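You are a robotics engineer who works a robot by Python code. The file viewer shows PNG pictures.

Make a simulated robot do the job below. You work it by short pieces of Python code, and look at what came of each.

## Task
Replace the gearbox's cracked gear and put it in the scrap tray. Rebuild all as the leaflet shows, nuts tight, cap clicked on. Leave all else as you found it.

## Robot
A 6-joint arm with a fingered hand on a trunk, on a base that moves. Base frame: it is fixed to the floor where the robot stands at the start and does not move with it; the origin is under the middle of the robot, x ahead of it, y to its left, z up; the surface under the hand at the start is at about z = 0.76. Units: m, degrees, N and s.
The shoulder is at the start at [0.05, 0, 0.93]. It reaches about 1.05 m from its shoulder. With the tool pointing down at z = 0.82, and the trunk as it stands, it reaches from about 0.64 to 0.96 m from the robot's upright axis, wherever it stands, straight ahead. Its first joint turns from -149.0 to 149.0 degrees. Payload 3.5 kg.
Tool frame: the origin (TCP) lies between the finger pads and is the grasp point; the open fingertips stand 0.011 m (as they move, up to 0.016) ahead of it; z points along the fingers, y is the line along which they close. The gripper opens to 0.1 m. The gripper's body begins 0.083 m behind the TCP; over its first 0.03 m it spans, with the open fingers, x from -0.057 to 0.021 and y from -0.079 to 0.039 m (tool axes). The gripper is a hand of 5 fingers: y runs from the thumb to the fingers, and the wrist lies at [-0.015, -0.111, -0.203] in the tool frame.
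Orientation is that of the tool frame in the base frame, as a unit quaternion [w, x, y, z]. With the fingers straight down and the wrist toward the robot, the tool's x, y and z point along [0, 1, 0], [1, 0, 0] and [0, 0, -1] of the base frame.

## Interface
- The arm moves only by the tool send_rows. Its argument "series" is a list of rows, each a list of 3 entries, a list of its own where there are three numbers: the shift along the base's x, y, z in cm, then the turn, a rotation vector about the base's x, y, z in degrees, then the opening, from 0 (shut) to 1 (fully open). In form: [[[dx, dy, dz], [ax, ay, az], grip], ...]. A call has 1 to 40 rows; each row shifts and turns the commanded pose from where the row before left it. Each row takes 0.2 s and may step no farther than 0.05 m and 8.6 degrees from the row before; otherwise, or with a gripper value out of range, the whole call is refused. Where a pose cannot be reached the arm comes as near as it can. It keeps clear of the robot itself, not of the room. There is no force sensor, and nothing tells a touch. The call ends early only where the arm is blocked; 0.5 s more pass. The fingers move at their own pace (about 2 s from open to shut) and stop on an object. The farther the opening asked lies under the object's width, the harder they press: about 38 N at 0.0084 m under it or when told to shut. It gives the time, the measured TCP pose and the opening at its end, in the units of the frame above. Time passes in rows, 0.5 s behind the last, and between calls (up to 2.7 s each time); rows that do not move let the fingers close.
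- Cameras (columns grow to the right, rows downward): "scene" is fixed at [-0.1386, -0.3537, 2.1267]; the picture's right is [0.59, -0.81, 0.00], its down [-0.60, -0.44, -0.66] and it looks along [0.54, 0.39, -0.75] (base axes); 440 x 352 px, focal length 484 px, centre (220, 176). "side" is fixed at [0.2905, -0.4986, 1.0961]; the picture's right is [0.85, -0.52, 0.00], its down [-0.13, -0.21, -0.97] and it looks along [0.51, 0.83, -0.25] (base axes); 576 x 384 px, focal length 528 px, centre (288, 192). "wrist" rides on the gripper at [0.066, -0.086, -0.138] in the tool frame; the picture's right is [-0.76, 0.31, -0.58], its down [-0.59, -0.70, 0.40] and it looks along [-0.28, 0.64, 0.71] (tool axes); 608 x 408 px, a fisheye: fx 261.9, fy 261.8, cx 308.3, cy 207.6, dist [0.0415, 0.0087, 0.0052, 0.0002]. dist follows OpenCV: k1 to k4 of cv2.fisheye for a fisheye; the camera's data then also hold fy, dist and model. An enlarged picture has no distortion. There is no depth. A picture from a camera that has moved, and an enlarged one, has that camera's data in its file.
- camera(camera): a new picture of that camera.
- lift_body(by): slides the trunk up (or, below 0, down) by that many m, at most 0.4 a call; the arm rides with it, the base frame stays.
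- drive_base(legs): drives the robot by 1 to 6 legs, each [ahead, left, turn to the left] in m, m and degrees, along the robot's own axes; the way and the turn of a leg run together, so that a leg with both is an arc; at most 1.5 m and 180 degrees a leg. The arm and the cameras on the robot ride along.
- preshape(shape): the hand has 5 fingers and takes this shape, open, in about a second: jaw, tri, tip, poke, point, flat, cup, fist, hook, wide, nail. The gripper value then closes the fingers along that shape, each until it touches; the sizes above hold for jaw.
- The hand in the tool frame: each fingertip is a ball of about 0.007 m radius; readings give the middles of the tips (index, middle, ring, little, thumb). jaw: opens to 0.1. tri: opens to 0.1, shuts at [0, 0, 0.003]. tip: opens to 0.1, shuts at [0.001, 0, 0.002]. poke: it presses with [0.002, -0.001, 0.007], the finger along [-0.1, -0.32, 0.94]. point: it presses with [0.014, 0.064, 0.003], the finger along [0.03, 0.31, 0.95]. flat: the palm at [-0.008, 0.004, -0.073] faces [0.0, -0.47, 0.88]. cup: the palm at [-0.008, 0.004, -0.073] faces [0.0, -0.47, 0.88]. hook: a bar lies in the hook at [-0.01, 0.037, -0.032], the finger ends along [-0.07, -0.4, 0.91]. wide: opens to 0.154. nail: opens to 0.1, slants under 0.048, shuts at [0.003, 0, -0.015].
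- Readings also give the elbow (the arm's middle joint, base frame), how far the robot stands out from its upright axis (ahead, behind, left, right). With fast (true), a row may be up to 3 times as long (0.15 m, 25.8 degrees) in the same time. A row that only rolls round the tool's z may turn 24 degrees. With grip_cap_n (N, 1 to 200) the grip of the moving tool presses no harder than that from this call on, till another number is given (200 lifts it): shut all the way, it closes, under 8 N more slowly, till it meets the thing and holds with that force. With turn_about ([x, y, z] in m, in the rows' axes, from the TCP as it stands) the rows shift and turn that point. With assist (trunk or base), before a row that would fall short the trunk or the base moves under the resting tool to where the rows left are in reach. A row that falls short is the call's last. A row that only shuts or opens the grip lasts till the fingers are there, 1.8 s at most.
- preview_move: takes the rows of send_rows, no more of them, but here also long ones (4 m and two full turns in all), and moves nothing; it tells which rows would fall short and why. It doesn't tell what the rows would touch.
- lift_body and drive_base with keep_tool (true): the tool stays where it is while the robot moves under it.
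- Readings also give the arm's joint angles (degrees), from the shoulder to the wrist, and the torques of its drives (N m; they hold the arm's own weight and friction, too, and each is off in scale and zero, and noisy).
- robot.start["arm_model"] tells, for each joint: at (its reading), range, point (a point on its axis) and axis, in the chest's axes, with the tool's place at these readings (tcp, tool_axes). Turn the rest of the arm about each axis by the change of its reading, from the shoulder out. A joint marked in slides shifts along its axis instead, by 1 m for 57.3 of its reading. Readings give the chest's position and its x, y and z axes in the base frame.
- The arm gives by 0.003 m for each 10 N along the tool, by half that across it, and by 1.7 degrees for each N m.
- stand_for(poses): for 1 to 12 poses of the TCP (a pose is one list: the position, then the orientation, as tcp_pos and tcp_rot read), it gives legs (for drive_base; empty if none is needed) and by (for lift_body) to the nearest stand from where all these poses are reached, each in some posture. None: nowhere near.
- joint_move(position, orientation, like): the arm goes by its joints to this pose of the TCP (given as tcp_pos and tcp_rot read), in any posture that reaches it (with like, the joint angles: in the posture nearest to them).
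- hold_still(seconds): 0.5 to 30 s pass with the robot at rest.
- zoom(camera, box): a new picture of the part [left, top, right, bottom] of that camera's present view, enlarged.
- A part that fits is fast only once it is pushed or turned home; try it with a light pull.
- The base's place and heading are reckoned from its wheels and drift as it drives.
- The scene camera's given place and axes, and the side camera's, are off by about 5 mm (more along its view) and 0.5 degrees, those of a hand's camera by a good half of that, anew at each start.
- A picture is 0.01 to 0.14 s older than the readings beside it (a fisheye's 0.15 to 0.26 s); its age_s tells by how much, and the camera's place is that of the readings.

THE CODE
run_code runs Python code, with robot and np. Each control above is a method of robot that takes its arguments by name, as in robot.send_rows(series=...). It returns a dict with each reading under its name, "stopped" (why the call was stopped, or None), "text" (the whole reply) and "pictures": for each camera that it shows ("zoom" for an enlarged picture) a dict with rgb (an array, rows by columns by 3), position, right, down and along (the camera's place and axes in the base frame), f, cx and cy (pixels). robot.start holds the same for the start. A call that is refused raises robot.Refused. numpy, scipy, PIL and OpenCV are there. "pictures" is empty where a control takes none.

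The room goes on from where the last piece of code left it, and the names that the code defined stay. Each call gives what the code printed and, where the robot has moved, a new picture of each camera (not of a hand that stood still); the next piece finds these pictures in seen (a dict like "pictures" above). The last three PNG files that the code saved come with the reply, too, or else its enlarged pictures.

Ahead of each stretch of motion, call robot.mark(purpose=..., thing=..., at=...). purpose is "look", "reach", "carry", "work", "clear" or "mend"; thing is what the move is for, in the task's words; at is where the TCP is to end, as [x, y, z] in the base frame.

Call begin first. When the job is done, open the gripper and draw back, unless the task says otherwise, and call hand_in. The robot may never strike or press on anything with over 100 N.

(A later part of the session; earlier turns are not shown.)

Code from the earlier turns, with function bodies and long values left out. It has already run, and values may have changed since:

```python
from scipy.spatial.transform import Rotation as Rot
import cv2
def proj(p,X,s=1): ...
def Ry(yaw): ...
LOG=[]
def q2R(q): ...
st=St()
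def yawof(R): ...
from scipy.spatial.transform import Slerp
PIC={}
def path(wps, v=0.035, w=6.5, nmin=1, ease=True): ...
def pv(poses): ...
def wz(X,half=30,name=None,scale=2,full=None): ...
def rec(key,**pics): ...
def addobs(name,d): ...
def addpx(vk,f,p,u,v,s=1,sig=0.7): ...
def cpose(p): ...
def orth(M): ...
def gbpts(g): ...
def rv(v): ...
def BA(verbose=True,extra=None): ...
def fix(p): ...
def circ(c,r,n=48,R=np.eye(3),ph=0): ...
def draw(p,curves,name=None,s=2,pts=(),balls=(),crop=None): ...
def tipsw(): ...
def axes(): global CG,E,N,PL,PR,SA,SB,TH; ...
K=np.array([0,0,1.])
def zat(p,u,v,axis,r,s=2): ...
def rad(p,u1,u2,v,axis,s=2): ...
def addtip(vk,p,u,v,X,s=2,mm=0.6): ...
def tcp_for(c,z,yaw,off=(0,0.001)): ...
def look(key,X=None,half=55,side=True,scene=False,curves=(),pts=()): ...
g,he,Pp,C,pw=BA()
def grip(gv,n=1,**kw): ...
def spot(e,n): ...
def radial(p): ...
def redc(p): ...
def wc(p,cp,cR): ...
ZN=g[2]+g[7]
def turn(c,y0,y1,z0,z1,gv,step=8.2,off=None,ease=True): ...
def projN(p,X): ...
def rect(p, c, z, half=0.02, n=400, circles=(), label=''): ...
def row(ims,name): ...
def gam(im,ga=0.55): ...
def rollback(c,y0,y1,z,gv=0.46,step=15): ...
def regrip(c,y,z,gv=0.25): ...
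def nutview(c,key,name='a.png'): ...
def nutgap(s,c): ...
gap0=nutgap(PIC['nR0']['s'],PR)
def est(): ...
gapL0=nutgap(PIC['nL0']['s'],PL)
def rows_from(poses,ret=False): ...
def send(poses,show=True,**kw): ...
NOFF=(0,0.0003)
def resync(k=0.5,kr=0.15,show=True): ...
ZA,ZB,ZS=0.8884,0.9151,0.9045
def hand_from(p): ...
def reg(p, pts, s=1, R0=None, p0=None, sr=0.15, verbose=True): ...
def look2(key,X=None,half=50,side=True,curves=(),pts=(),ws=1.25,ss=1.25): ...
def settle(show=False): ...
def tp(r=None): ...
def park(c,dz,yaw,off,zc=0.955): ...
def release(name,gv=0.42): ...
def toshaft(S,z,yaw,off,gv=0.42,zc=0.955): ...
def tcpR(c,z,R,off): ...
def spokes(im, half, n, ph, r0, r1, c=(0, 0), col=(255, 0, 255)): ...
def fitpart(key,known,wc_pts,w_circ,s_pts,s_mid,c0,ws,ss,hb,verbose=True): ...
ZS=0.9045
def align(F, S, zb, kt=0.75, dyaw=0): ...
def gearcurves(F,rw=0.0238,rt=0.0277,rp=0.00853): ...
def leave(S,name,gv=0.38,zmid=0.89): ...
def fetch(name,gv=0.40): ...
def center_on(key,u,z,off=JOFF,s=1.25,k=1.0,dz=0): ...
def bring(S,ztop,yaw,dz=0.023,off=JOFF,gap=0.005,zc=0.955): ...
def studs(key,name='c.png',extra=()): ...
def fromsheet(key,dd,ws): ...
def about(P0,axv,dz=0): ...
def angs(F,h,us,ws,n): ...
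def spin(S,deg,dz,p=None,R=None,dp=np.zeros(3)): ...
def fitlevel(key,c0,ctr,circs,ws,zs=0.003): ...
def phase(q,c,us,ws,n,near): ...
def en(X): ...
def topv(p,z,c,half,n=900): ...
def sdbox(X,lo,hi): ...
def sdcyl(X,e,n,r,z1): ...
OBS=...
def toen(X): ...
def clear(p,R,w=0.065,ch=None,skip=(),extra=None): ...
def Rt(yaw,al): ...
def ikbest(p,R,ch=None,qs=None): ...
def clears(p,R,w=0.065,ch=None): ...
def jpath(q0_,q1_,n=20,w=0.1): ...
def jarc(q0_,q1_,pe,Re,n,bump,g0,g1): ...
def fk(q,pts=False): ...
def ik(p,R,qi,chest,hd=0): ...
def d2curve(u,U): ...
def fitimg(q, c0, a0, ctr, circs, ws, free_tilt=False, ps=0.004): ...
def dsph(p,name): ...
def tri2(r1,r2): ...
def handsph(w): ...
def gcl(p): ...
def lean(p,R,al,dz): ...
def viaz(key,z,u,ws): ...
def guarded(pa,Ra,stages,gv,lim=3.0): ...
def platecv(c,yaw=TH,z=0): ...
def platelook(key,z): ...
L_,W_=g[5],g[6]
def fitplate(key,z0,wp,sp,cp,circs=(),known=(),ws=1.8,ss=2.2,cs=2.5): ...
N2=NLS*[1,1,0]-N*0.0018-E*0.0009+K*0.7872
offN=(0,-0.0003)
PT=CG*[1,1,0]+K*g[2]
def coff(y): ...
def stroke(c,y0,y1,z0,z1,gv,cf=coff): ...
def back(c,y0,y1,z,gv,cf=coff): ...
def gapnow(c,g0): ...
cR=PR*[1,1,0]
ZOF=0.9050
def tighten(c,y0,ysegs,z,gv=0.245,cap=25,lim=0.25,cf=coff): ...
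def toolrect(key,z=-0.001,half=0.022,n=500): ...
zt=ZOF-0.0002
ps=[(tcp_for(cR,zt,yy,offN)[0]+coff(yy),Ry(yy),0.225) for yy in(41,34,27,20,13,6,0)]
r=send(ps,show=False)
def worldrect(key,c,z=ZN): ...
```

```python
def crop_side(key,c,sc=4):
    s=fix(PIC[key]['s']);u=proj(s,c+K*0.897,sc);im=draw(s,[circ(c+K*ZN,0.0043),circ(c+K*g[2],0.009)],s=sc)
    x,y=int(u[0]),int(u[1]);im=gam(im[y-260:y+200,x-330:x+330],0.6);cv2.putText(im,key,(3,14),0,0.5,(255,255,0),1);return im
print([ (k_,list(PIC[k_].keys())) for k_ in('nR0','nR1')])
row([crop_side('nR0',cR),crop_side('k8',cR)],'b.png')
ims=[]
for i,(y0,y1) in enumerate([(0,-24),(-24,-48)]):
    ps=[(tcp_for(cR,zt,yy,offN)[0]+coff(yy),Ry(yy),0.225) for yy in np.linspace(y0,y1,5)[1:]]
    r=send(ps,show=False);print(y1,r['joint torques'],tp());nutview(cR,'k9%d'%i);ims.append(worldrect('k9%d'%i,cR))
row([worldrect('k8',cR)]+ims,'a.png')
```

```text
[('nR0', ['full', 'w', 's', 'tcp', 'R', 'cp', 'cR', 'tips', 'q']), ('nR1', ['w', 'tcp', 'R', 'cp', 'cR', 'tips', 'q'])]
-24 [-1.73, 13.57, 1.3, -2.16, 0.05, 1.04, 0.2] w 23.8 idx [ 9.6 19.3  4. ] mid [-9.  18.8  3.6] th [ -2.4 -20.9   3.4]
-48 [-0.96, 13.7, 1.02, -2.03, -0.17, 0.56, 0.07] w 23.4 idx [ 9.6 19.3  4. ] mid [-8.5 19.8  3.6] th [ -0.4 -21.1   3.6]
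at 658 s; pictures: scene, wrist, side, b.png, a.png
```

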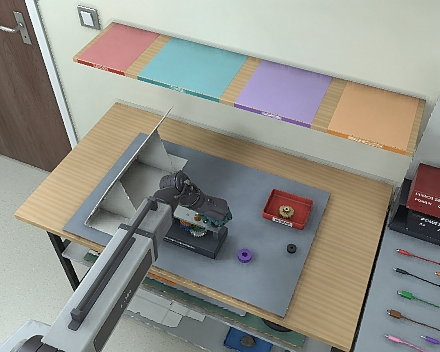

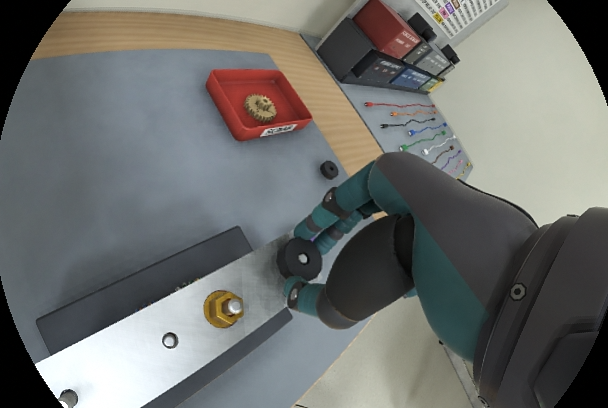

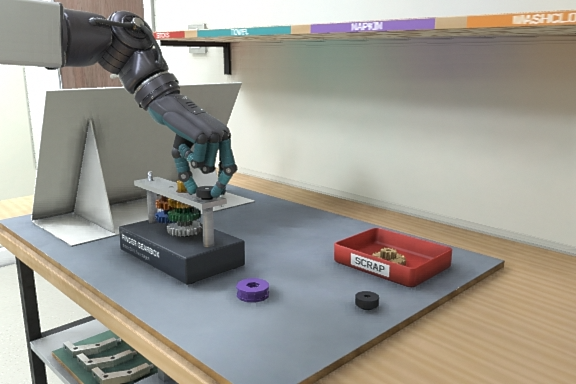

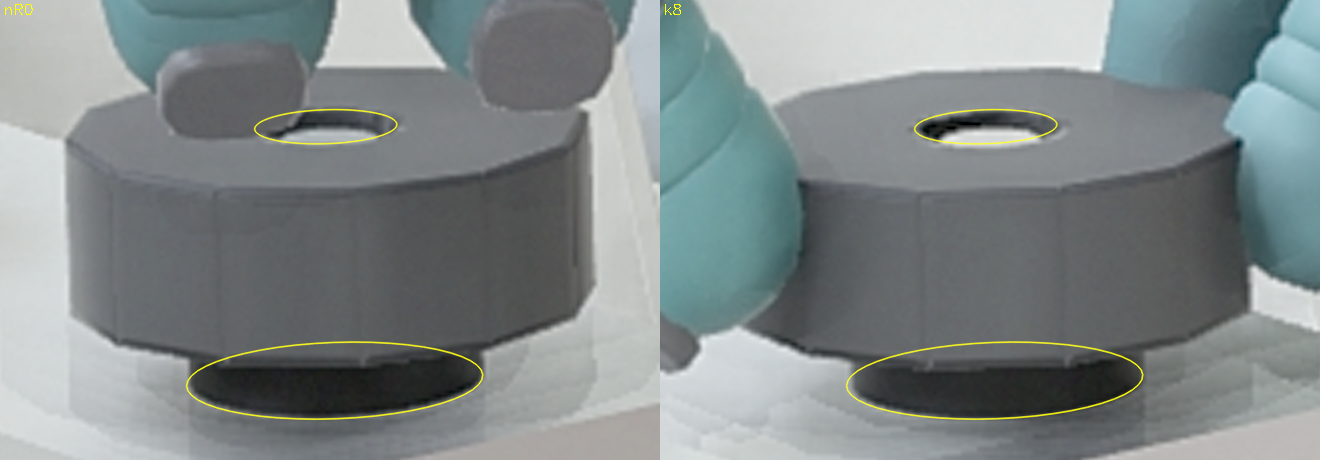

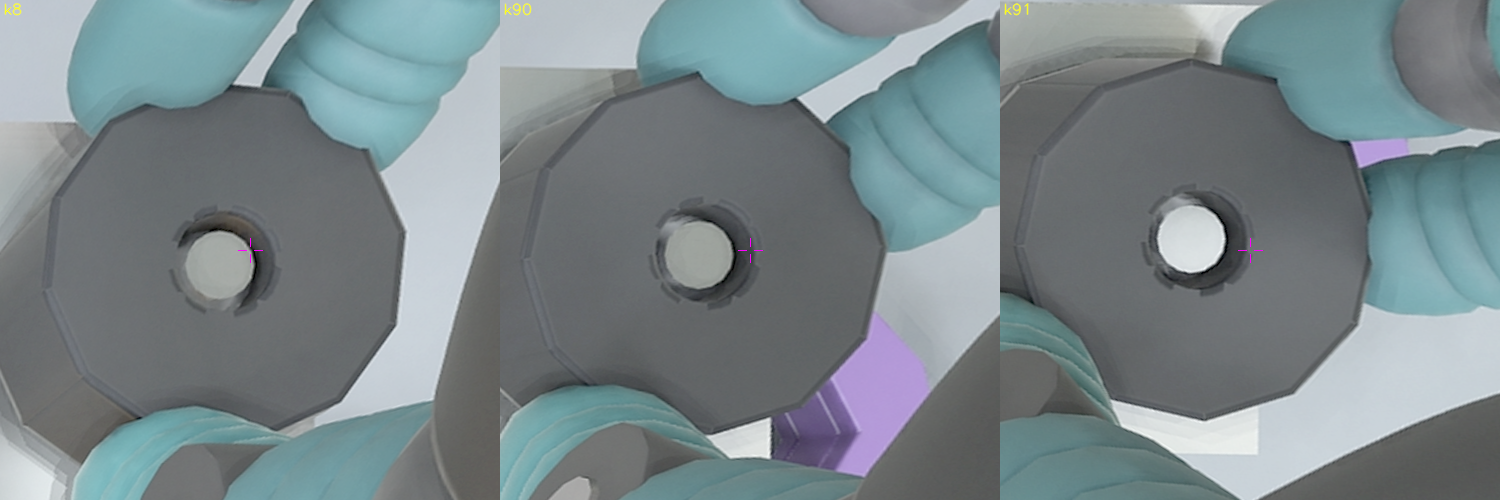

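```python
robot.mark(purpose='clear',thing='thumb nut',at=[PR[0],PR[1],0.93])
r=send([(st.p,st.R,0.35),(st.p,st.R,0.45)],show=False)
YK=60;OBS['PR']=lambda X:sdcyl(X,-0.08,0,0.016,0.9055)
p,R=tcp_for(N2,0.804,YK,NOFF);p=p+np.array([0,0.002,0]);a=st.p.copy();d=p-a;d[2]=0;R_=st.R.copy();sl=Slerp([0,1],Rot.from_matrix([R_,R]))
w0=a.copy();w0[2]=0.925;w1=a+d*0.15;w1[2]=0.935;w2=a+d*0.6;w2[2]=0.90;w3=a+d*0.97;w3[2]=0.84
robot.mark(purpose='reach',thing='second thumb nut',at=list(p-K*0.017))
ps=path([(w0,R_,0.45),(w1,sl(0.15).as_matrix(),0.45),(w2,sl(0.62).as_matrix(),0.45),(w3,sl(0.96).as_matrix(),0.45),(p+K*0.01,R,0.45),(p,R,0.45)],v=0.038,w=8)
print([round(clear(p_,R2,g_*0.1)[0]*1000) for p_,R2,g_ in ps])
pr=robot.preview_move(series=rows_from(ps));print(pr['text'][:100])
if 'every row' in pr['text']:
    r=send(ps,show=False);settle(True);print(tp())
    look2('l0',N2,half=50,ws=1.5,ss=1.5,curves=[circ(N2,0.0045),circ(N2,0.0155)])
```

```text
[8, 15, 17, 18, 25, 38, 54, 73, 91, 104, 102, 105, 94, 82, 68, 43, 31]
every row is in reach
fingertips at the last pose, as now bent (base frame): [[0.724, 0.016, 0.801],
t 665.0 stopped None tcp [ 0.7182 -0.0151  0.8044] yaw 59.6 z [ 0.0058 -0.0016 -1.    ] w 0.0439 | err mm [ 1.6 -2.5  0.4] rot [-0.09 -0.34 -0.38] 
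   tq [0.91, 17.98, 1.22, -5.99, 0.69, -0.07, -0.01] q [18.0, 79.4, 0.0, 16.8, 37.8, -74.0, -87.0]
w 43.9 idx [ 9.  28.4  4.1] mid [-9.4 30.   3.2] th [ -0.4 -29.8   3.9]
at 665 s; pictures: scene, wrist, side, a.png, b.png
```

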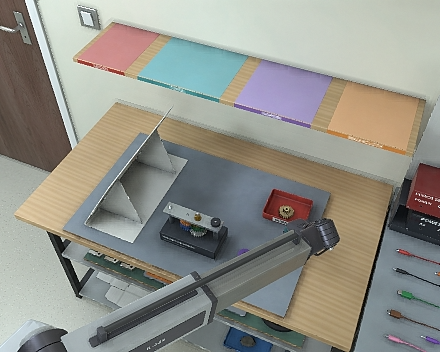

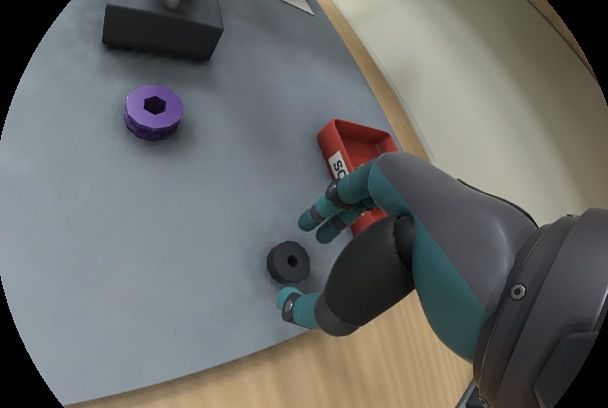

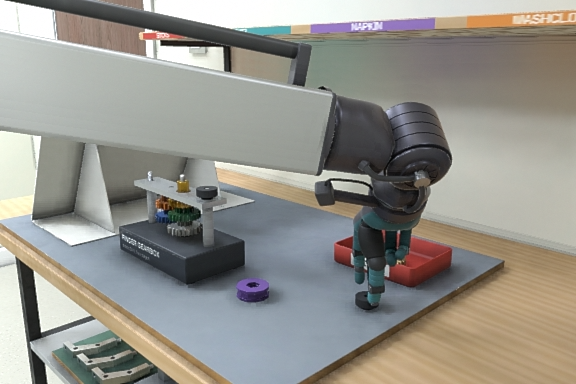

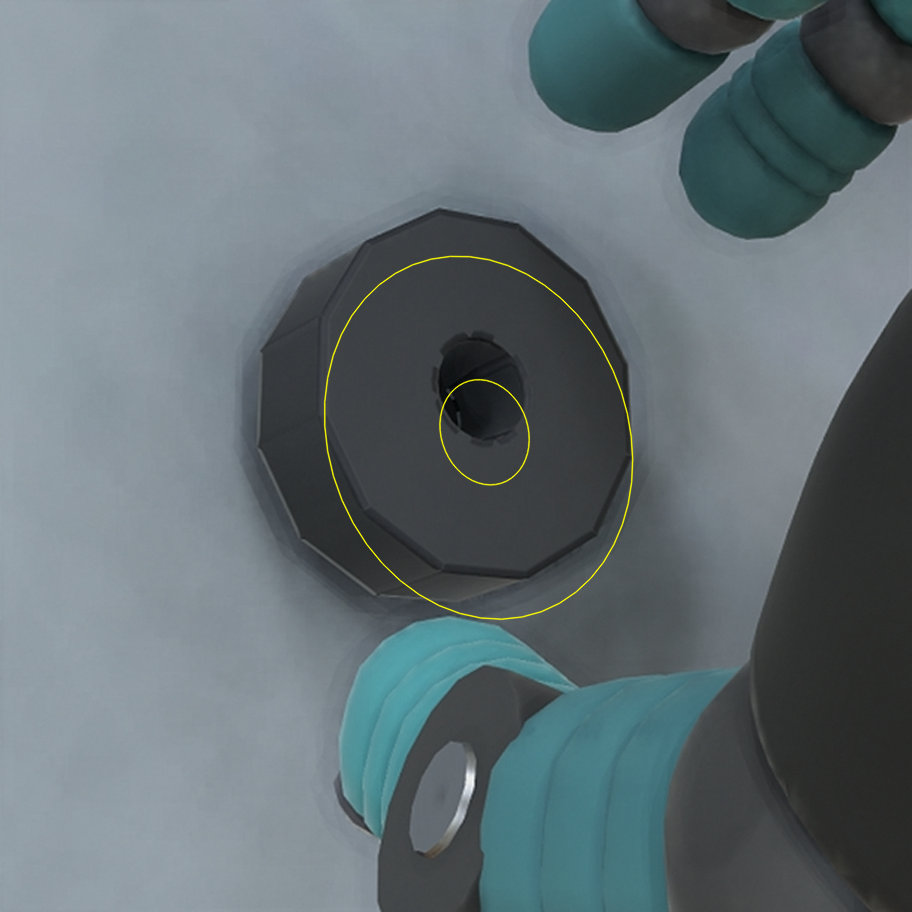

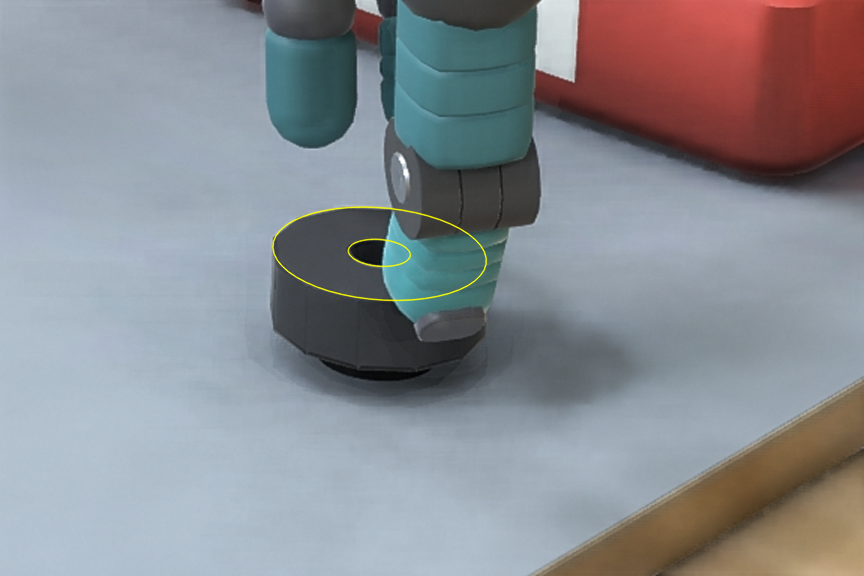

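```python
q,X,p1=center_on('l0',(481,388),0.7875,off=NOFF,s=1.5);p1[2]=0.7866;R1=st.R.copy()
r=send([(p1+K*0.013,R1,0.44),(p1+K*0.006,R1,0.43),(p1+K*0.001,R1,0.42),(p1,R1,0.36),(p1,R1,0.26)],show=False,grip_cap_n=10);print(tp())
t=np.array(r['fingertips']);span=(t[0,1]+t[1,1])/2-t[4,1]
Y2=146;gv=st.g
p,R=tcp_for(PL,0.9245,Y2,offN);p=p+np.array([0.001,0.002,0]);a=st.p.copy();d=p-a;d[2]=0;R_=st.R.copy();sl=Slerp([0,1],Rot.from_matrix([R_,R]))
w0=a+K*0.02;w1=a+d*0.08;w1[2]=0.87;w2=a+d*0.45+N*0.01;w2[2]=0.935;w3=a+d*0.85+N*0.025;w3[2]=0.94
ps=path([(w0,R_,gv),(w1,sl(0.1).as_matrix(),gv),(w2,sl(0.5).as_matrix(),gv),(w3,sl(0.85).as_matrix(),gv),(p+K*0.006,sl(0.98).as_matrix(),gv),(p,R,gv)],v=0.032)
print([round(clear(p_,R2,g_*0.1)[0]*1000) for p_,R2,g_ in ps])
pr=robot.preview_move(series=rows_from(ps));print(pr['text'][:200])
if 'every row' in pr['text'] and span>0.039:
    robot.mark(purpose='carry',thing='second thumb nut',at=[PL[0],PL[1],0.9094])
    r=send(ps,show=False);settle();settle(True);print(tp())
    cN=PL*[1,1,0]+K*0.9245
    look2('l1',cN-K*0.012,half=60,ws=1.5,ss=2,curves=[circ(cN,0.0045),circ(cN,0.0155),circ(cN-K*0.016,0.009),circ(PL*[1,1,0]+K*g[2],0.0045)]+platecv(CG*[1,1,0]+K*g[2]))
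```

```text
in tool mm [ 1.   1.7 16.5] move [-0.2  1.7  0. ]
w 24.2 idx [ 8.4 17.4  4.1] mid [-9.1 18.8  4.4] th [  0.6 -22.4   2.7]
[24, 47, 77, 99, 115, 111, 92, 70, 53, 39, 37, 39, 35, 41, 33, 21, 17, 12]
every row is in reach
fingertips at the last pose, as now bent (base frame): [[0.53, 0.357, 0.922], [0.539, 0.372, 0.922], [0.577, 0.363, 0.973], [0.582, 0.371, 0.982], [0.568, 0.342, 0.923]]
t 672.9 stopped None tcp [0.5491 0.3534 0.9269] yaw 145.9 z [-0.0019  0.0035 -1.    ] w 0.0265 | err mm [ 0.1 -2.2  2.4] rot [ 0.21  0.11 -0.05] 
   tq [0.84, 16.67, 1.14, -2.65, 0.58, -0.8, 0.01] q [-14.9, 88.4, 0.0, 13.9, 29.4, -111.9, -125.9]
w 26.5 idx [ 8.4 17.4  4.1] mid [-8.7 21.   4.3] th [  0.4 -21.3   3.1]
at 673 s; pictures: scene, wrist, side, a.png, b.png
```

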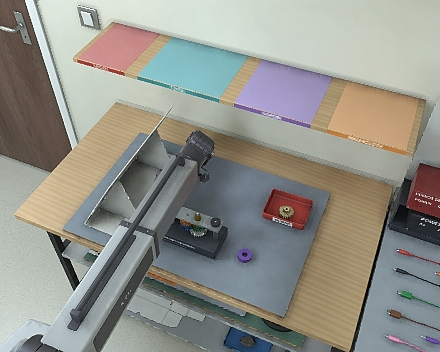

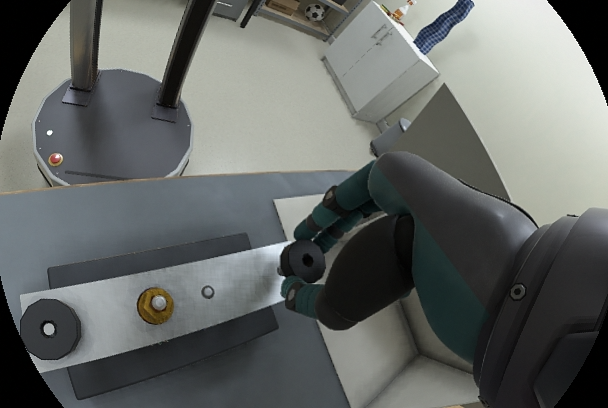

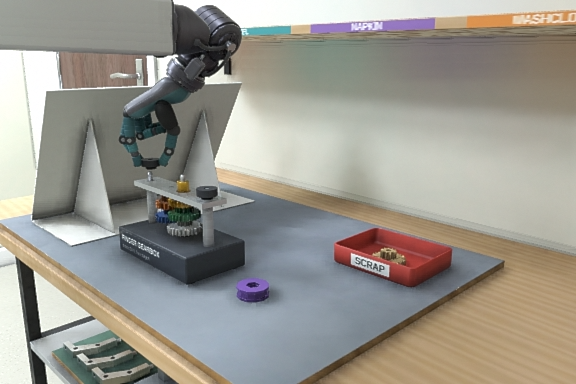

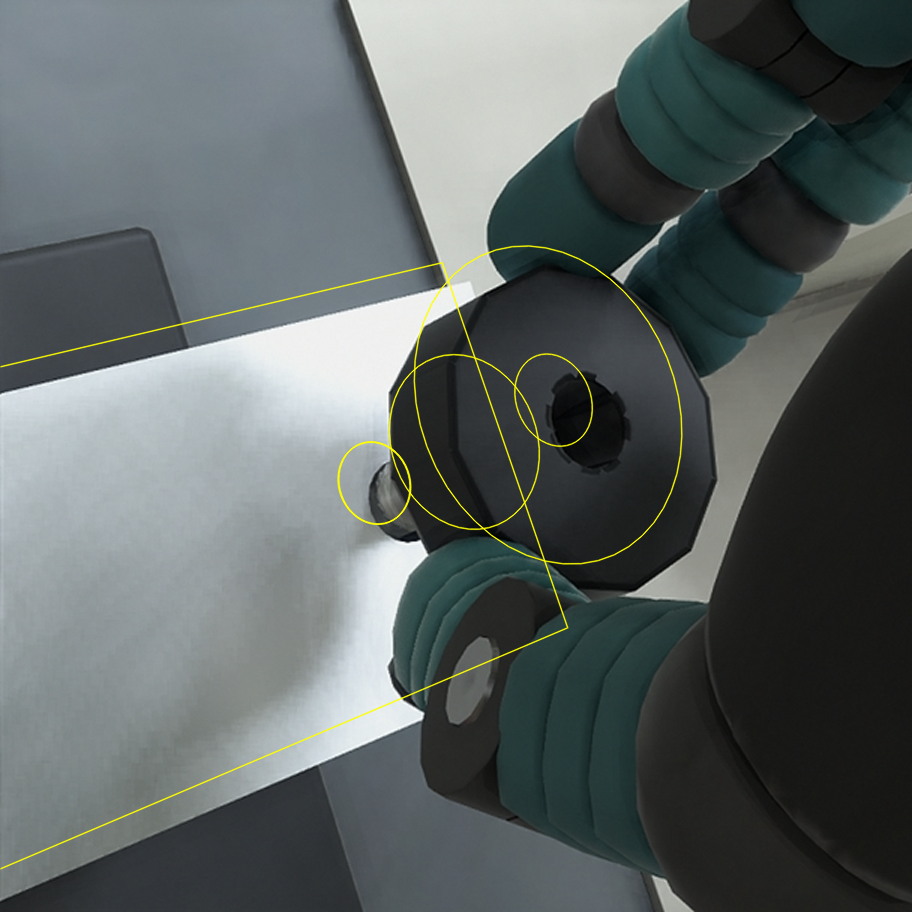

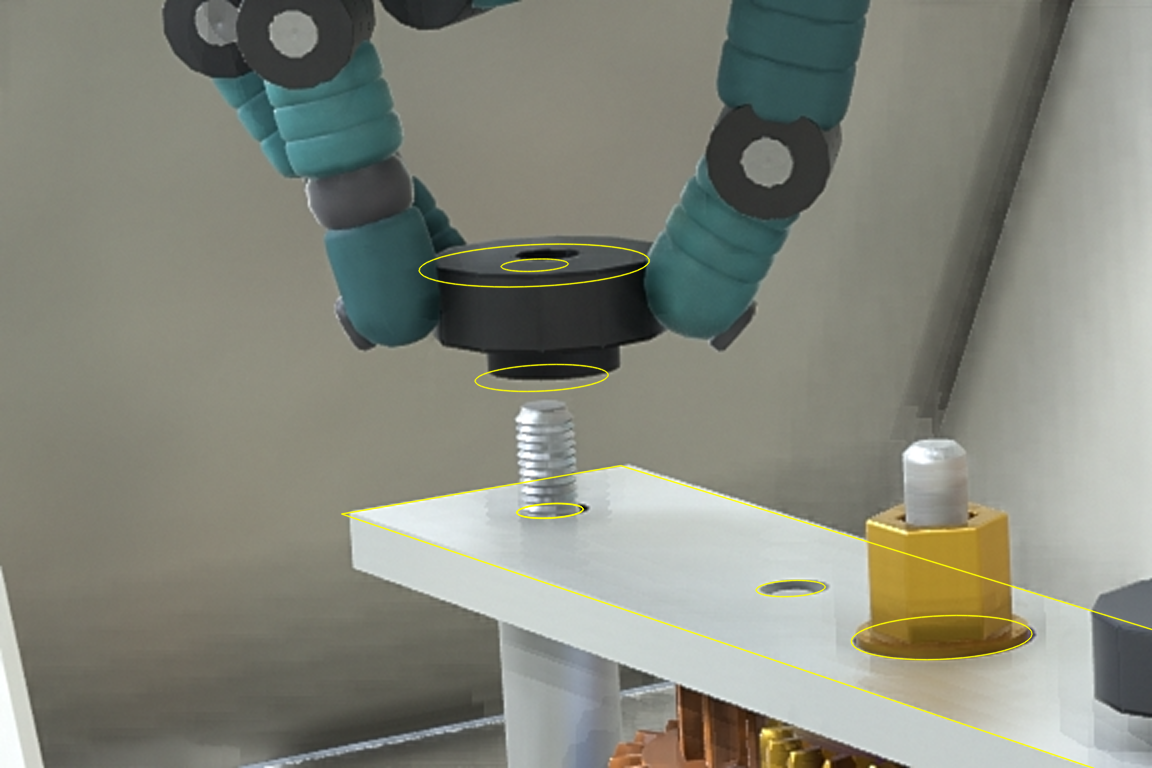

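```python
d=PIC['l1'];fw=wc(d['full'],d['cp'],d['cR']);zA=wz(np.array([SA[0],SA[1],ZA]),18,full=fw);zB=wz(np.array([SB[0],SB[1],0.91]),22,full=fw);row([zA['rgb'],zB['rgb']],'c.png')
```

```text
at 673 s; pictures: c.png
```

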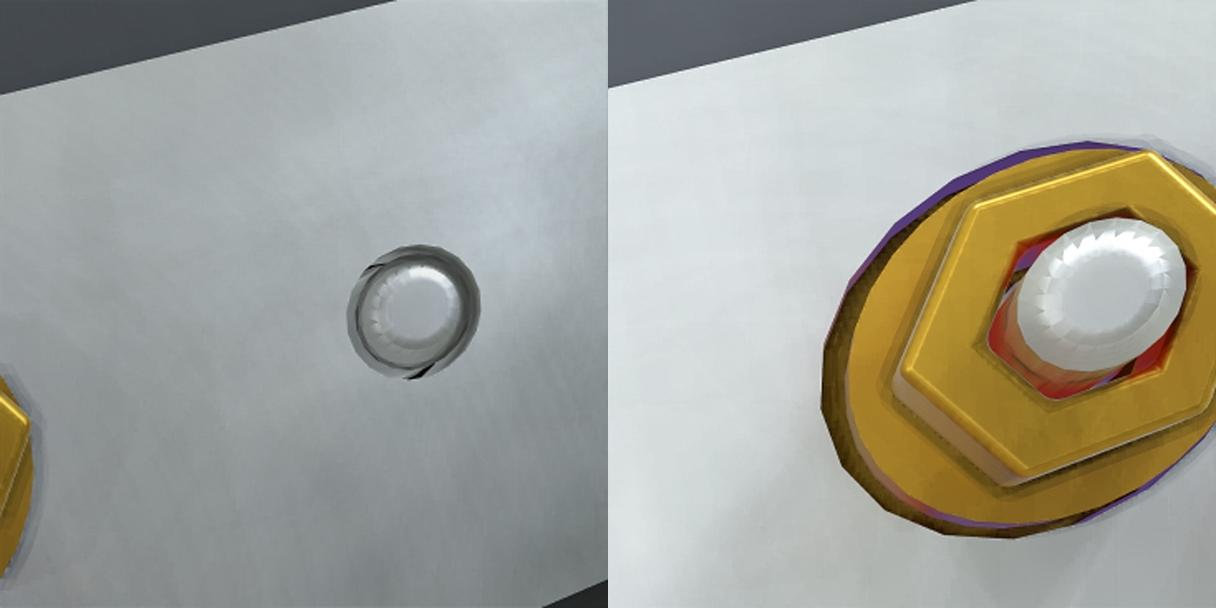

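```python
kn=[(np.array([SA[0],SA[1],ZA]),viaz('l1',zA,(417,311),1.5)),(np.array([SB[0],SB[1],ZB]),viaz('l1',zB,(1107-608,290),1.5)),(PT+E*L_-N*W_+N*0.0007,(470,281))]
F=fitpart('l1',kn,[(0,(589,423))],[],[(0,(547,255))],[(0.016,554,368)],cN,1.5,2,0.016)
e=F['bot']-[PL[0],PL[1],ZS];print('bottom - stud mm',e*1000)
pa=st.p-e*[1,1,0]*1.1;Ra=st.R.copy();dz=e[2]
r=send([(pa-K*0.001,Ra,gv),(pa-K*(dz-0.002),Ra,gv)],show=False);settle()
cN=PL*[1,1,0]+K*(ZS+0.018)
look2('l2',cN-K*0.012,half=60,ws=1.5,ss=2,curves=[circ(cN,0.0045),circ(cN,0.0155),circ(cN-K*0.016,0.009)])
hR=(F['hR']@PIC['l1']['cR'].T)@st.R;draw(wc(PIC['l2']['w'],st.p+F['dp']+e*[1,1,0]*0.1,hR),[circ(cN,0.0045),circ(cN,0.0155)]+platecv(PT+N*0.0005),'a.png',s=1.5);
```

```text
hand-cmd [-1.41 -3.64 -0.12] [ 0.06  0.23 -0.1 ] | top [0.5497 0.3523 0.926 ] bottom [0.5498 0.3523 0.91  ] tilt deg [-0.24  0.07] sd [0.15 0.38 0.19] [1.87 5.47] 
res [-0.1 -0.7 -0.1  0.3  0.4 -0.2 -0.2  0.4 -0.5 -0.2 -0. ]
bottom - stud mm [ 1.5119 -1.1918  5.4632]
at 674 s; pictures: scene, wrist, side, b.png, a.png
```

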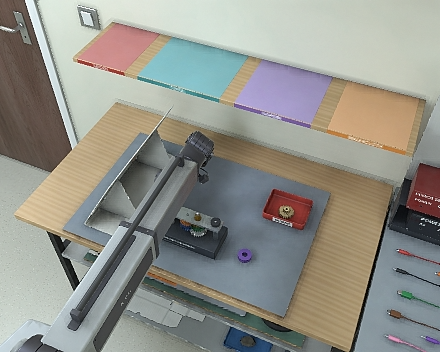

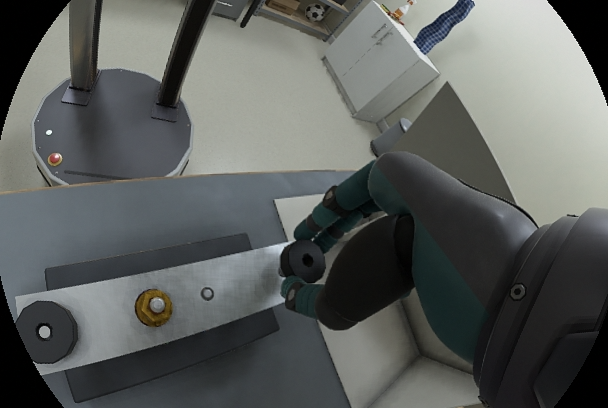

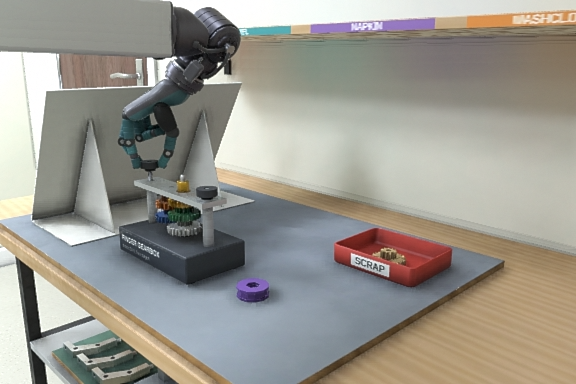

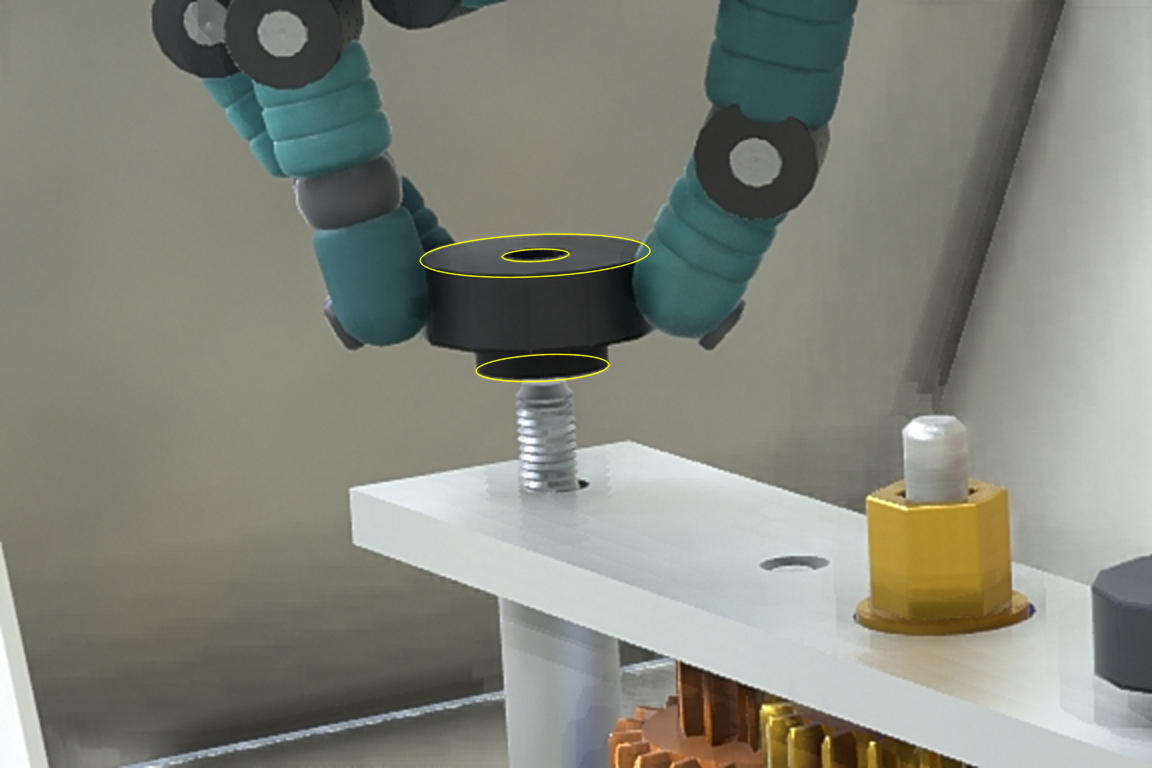

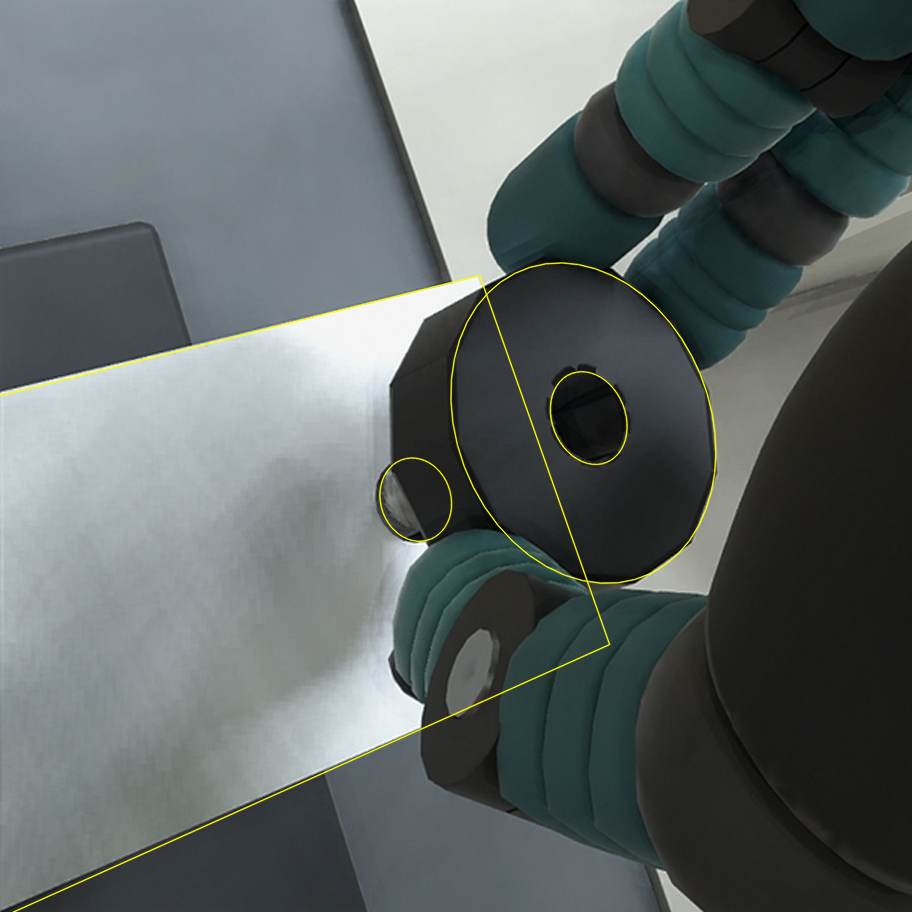

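```python
pa=st.p.copy();cL=PL*[1,1,0]
ok=guarded(pa,Ra,[(0.002,0.004,0.006),(0.009,0.0115,0.013)],gv,lim=3.5)
gap=gapnow(cL,gapL0);print('gap',gap,st.p[2])
def coffL(y): return np.array([np.interp(y,[-15,60,146],[-0.0006,0.0,0.0012]),np.interp(y,[-15,60,146],[0.0028,0.0028,0.0034]),0])
if ok:
    robot.mark(purpose='work',thing='second thumb nut',at=[PL[0],PL[1],0.9045])
    keepoff=offN;offN=tuple((F['hR'].T@(F['top']-F['hp']))[:2]);print(offN)
    ps=stroke(cL,Y2,-15,st.p[2]-0.0003,st.p[2]-0.0009,0.255,coffL);offN=keepoff
    print([round(clear(p_,R2,0.03,skip=['PL','gears'])[0]*1000) for p_,R2,g_ in ps[-4:]])
    r=send(ps,show=False,grip_cap_n=12);print(r['joint torques'],tp())
    r=send(back(cL,-15,148,ZOF+0.0046,0.255,coffL),show=False);gap=gapnow(cL,gapL0);print('gap %.2f'%(gap*1000),tp(),r['joint torques'])
    r=send(stroke(cL,148,-15,st.p[2]-0.0002,st.p[2]-0.0009,0.255,coffL),show=False);print(r['joint torques'],tp())
    r=send(back(cL,-15,148,ZOF+gap-0.0005,0.255,coffL),show=False);gap=gapnow(cL,gapL0);print('gap %.2f'%(gap*1000),tp(),r['joint torques'])
nutview(cL,'l3')
```

```text
down 6.0 ez 1.9 tq [0.53, 16.9, 1.42, -3.44, 0.61, -0.88, -0.01]
down 13.0 ez 1.8 tq [0.91, 15.39, 1.14, -2.72, 0.41, -0.46, -0.05]
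gap 0.004400000000000002 0.9080284350522302
(np.float64(-0.0014534359609188474), np.float64(-0.0015164438677921226))
[28, 18, 10, 6]
[0.98, 13.65, 1.07, -4.1, -0.41, 0.38, -0.02] w 24.2 idx [ 9.4 19.4  4.7] mid [-7.8 20.4  4.4] th [  0.  -24.8   3.3]
gap 4.40 w 28.7 idx [ 8.  20.4  4.1] mid [-8.2 19.1  3.1] th [  0.  -20.5   2.2] [0.61, 17.0, 1.43, -2.55, 0.63, -0.85, 0.01]
[0.87, 13.17, 1.34, -2.99, -0.47, 0.62, -0.03] w 25.6 idx [ 8.8 19.4  4.3] mid [-9.6 18.9  4.6] th [  0.  -20.3   2.9]
gap 4.40 w 28.1 idx [ 8.8 19.4  4.3] mid [-9.2 19.1  3.4] th [  0.7 -19.7   1.6] [1.1, 17.39, 1.16, -2.97, 0.54, -0.84, 0.03]
at 696 s; pictures: scene, wrist, side, a.png
```

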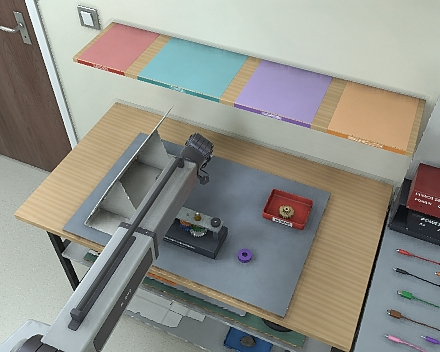

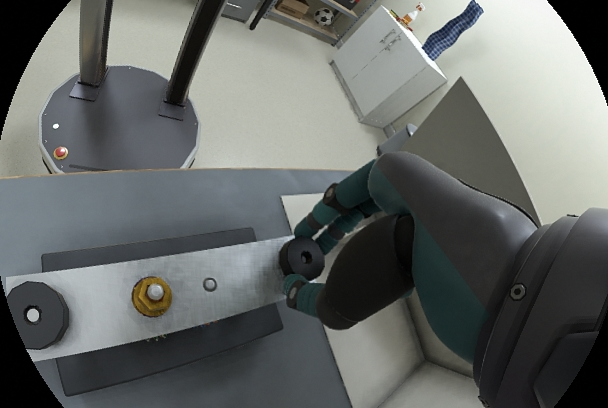

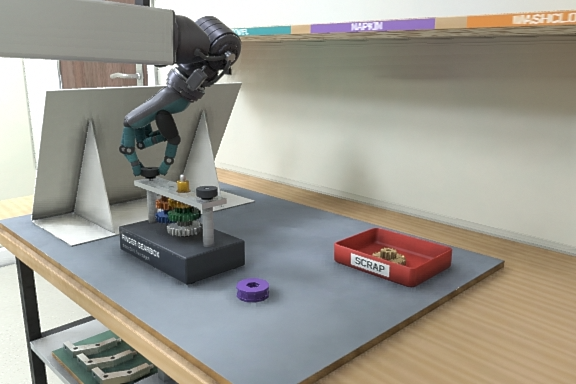

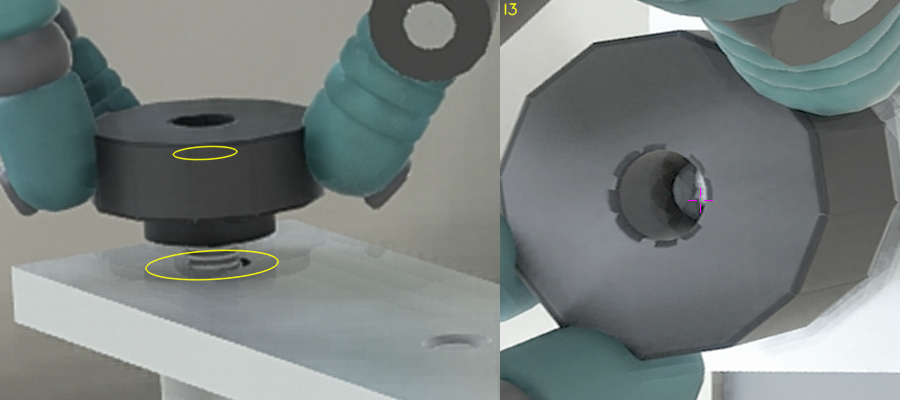

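```python
for i in range(2):
    r=send(stroke(cL,148,-15,st.p[2]-0.0010,st.p[2]-0.0016,0.255,coffL),show=False);print(r['joint torques'],tp(),'%.2f'%(gapnow(cL,gapL0)*1000))
    r=send(back(cL,-15,148,ZOF+gap-0.0003,0.255,coffL),show=False);gap=gapnow(cL,gapL0);print('gap %.2f'%(gap*1000),tp(),r['joint torques'])
nutview(cL,'l4')
```

```text
[0.87, 14.3, 1.06, -3.7, -0.5, 0.86, 0.08] w 26.9 idx [ 9.6 20.4  4.9] mid [-8.6 18.4  3.5] th [  0.6 -21.1   2.7] 4.00
gap 3.90 w 24.7 idx [ 8.5 19.8  4.1] mid [-8.6 18.4  3.5] th [  1.  -21.1   2.9] [0.79, 16.99, 1.22, -2.19, 0.53, -0.8, 0.02]
[1.24, 12.25, 1.38, -6.22, -0.4, -0.46, -0.07] w 24.9 idx [ 8.5 19.8  4.1] mid [-8.9 20.8  4.4] th [ -0.2 -23.2   3. ] 3.30
gap 3.30 w 30.3 idx [ 8.7 20.4  2.9] mid [-8.5 20.   2.7] th [ -0.6 -20.6   1.8] [1.3, 17.17, 1.26, -3.45, 0.57, -0.9, 0.02]
at 718 s; pictures: scene, wrist, side, a.png
```

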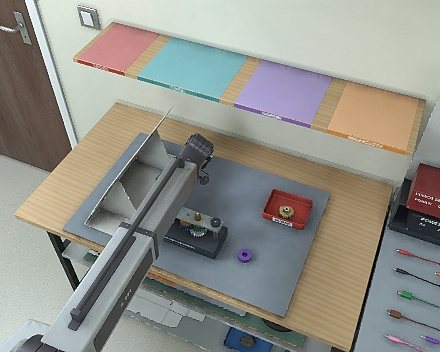

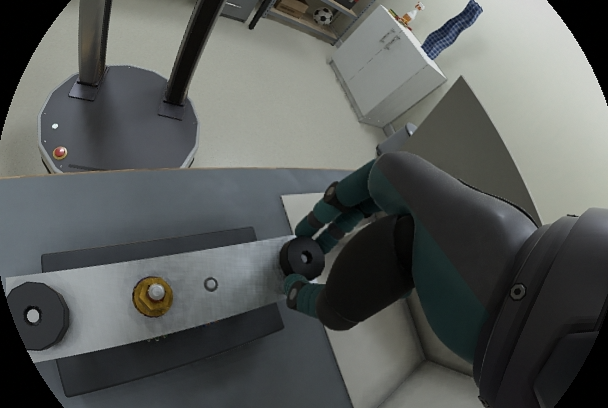

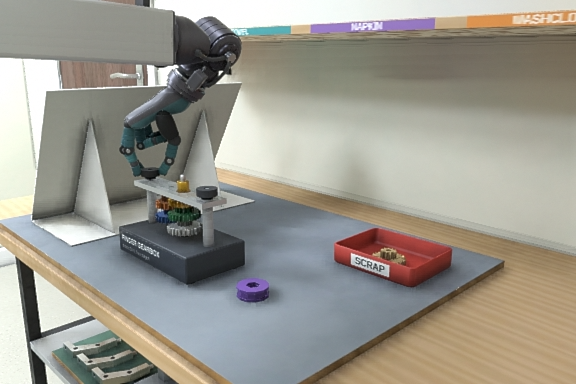

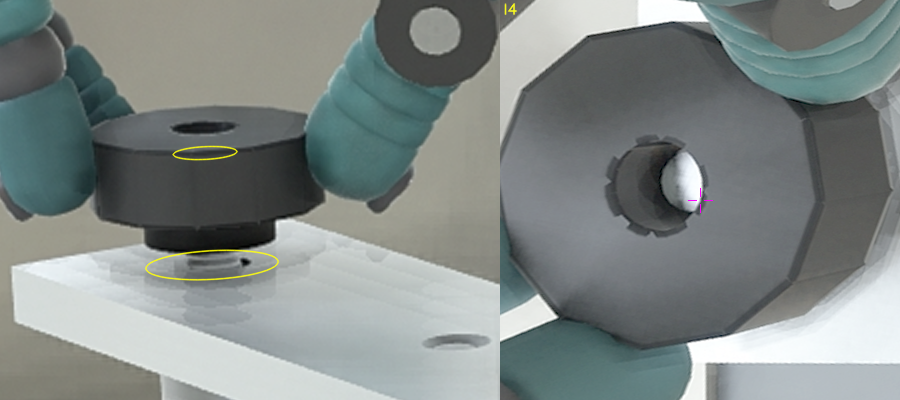

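```python
ZL=0.9046
for i in range(6):
    r=send(stroke(cL,148,-15,st.p[2]-0.0001,st.p[2]-0.0006,0.255,coffL),show=False,grip_cap_n=12);tq=r['joint torques']
    if r['stopped']: break
    gap=gapnow(cL,gapL0);last=gap<0.00065
    r=send(back(cL,-15,148,ZL+max(gap,0),0.225 if last else 0.255,coffL),show=False,grip_cap_n=30 if last else 12);print('gap %.2f %.2f'%(gap*1000,gapnow(cL,gapL0)*1000),tp(),tq)
    if r['stopped'] or last: break
settle();nutview(cL,'l5')
```

```text
gap 3.10 3.10 w 27.4 idx [ 9.5 20.3  3.2] mid [-10.2  18.1   3.2] th [  0.1 -20.    2.5] [-0.27, 12.96, 1.17, -3.85, -0.22, 0.45, -0.01]
gap 2.30 2.30 w 28.1 idx [ 9.1 18.1  3.8] mid [-9.4 18.3  2.7] th [  0.1 -22.    2.2] [-1.3, 12.58, 1.24, -1.93, -0.06, 0.79, 0.04]
gap 1.90 1.90 w 28.1 idx [ 9.  19.6  4. ] mid [-8.9 18.7  3. ] th [  0.9 -19.6   2.3] [1.36, 12.79, 1.16, -5.47, -0.41, -0.11, -0.05]
gap 1.30 1.40 w 27.4 idx [ 8.5 19.9  4. ] mid [-8.3 18.5  4.1] th [ -0.3 -21.2   2.5] [1.87, 13.18, 1.49, -5.62, -0.64, -0.41, 0.0]
gap 0.90 0.90 w 26.2 idx [ 9.7 18.4  4.3] mid [-8.6 19.   3.3] th [ -0.9 -20.9   3.5] [0.95, 12.88, 1.36, -4.42, -0.31, 0.34, 0.03]
gap 0.40 0.40 w 23.1 idx [ 9.7 18.4  4.3] mid [-9.6 17.3  2.7] th [  0.8 -19.9   1.9] [1.35, 12.79, 1.37, -5.31, -0.46, -0.06, -0.03]
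at 785 s; pictures: scene, wrist, side, a.png
```

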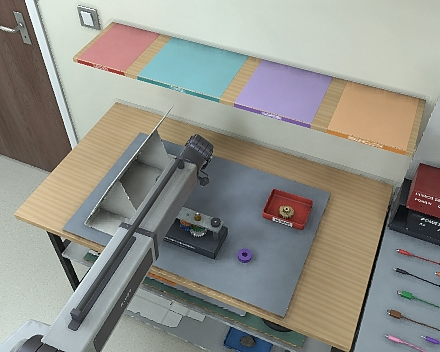

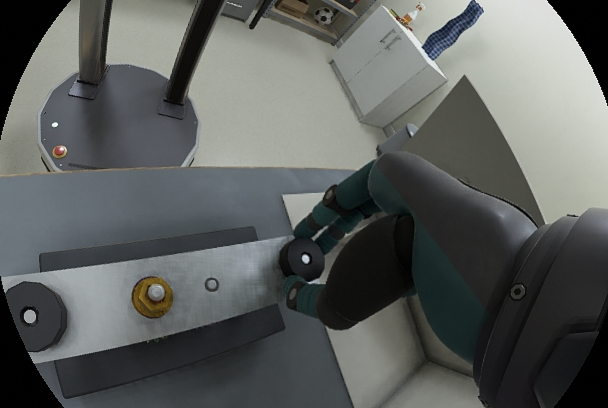

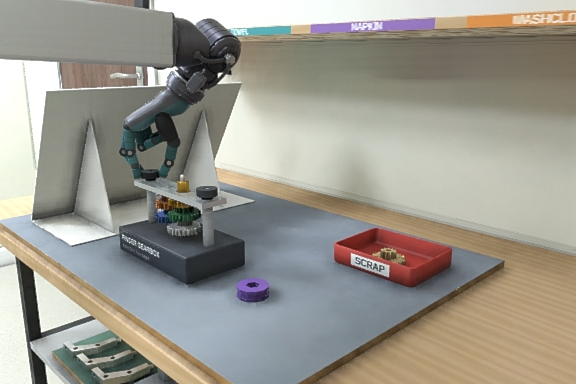

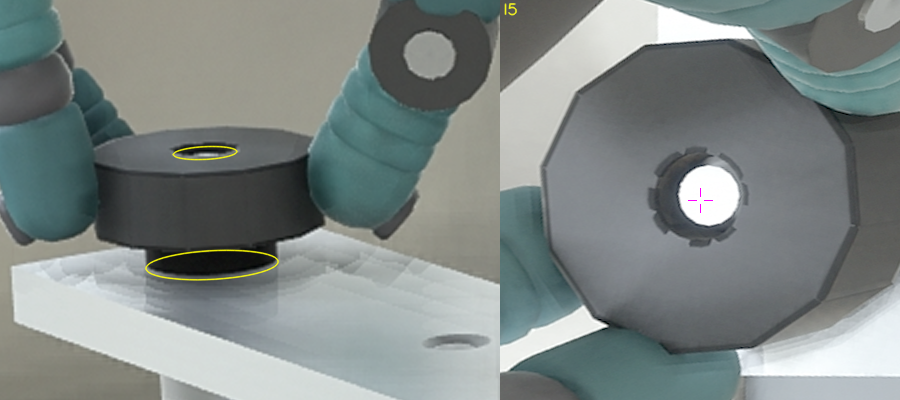

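```python
zt=ZL+0.0001;ims=[]
def seg(c,y0,y1,z,gv,cf):
    n=max(3,int(np.ceil(abs(y1-y0)/7.8)));return [(tcp_for(c,z,yy,offN)[0]+cf(yy),Ry(yy),gv) for yy in np.linspace(y0,y1,n+1)[1:]]
for i,(y0,y1) in enumerate([(148,33),(33,9),(9,-15)]):
    r=send(seg(cL,y0,y1,zt,0.225,coffL),show=False,grip_cap_n=30);print(y1,r['joint torques'],tp(),'%.2f'%(gapnow(cL,gapL0)*1000));nutview(cL,'l6%d'%i);ims.append(worldrect('l6%d'%i,cL))
row(ims,'a.png');row([toolrect('l5'),toolrect('l60'),toolrect('l62')],'b.png')
```

```text
33 [0.05, 12.99, 1.08, -4.52, 0.31, 0.41, 0.01] w 24.9 idx [ 9.7 18.4  4.3] mid [-8.8 17.9  4.6] th [ -0.3 -20.8   3.9] 0.00
9 [-0.01, 14.63, 1.09, -3.03, 0.17, 1.39, -0.03] w 24.7 idx [ 8.3 19.1  3.4] mid [-9.7 17.5  2.2] th [ -0.3 -20.8   3.9] 0.00
-15 [0.91, 14.5, 1.33, -4.68, -0.42, 0.43, 0.02] w 24.8 idx [ 9.3 19.9  4. ] mid [-8.7 19.4  3.8] th [ -0.3 -20.8   3.9] 0.00
at 792 s; pictures: scene, wrist, side, a.png, b.png
```

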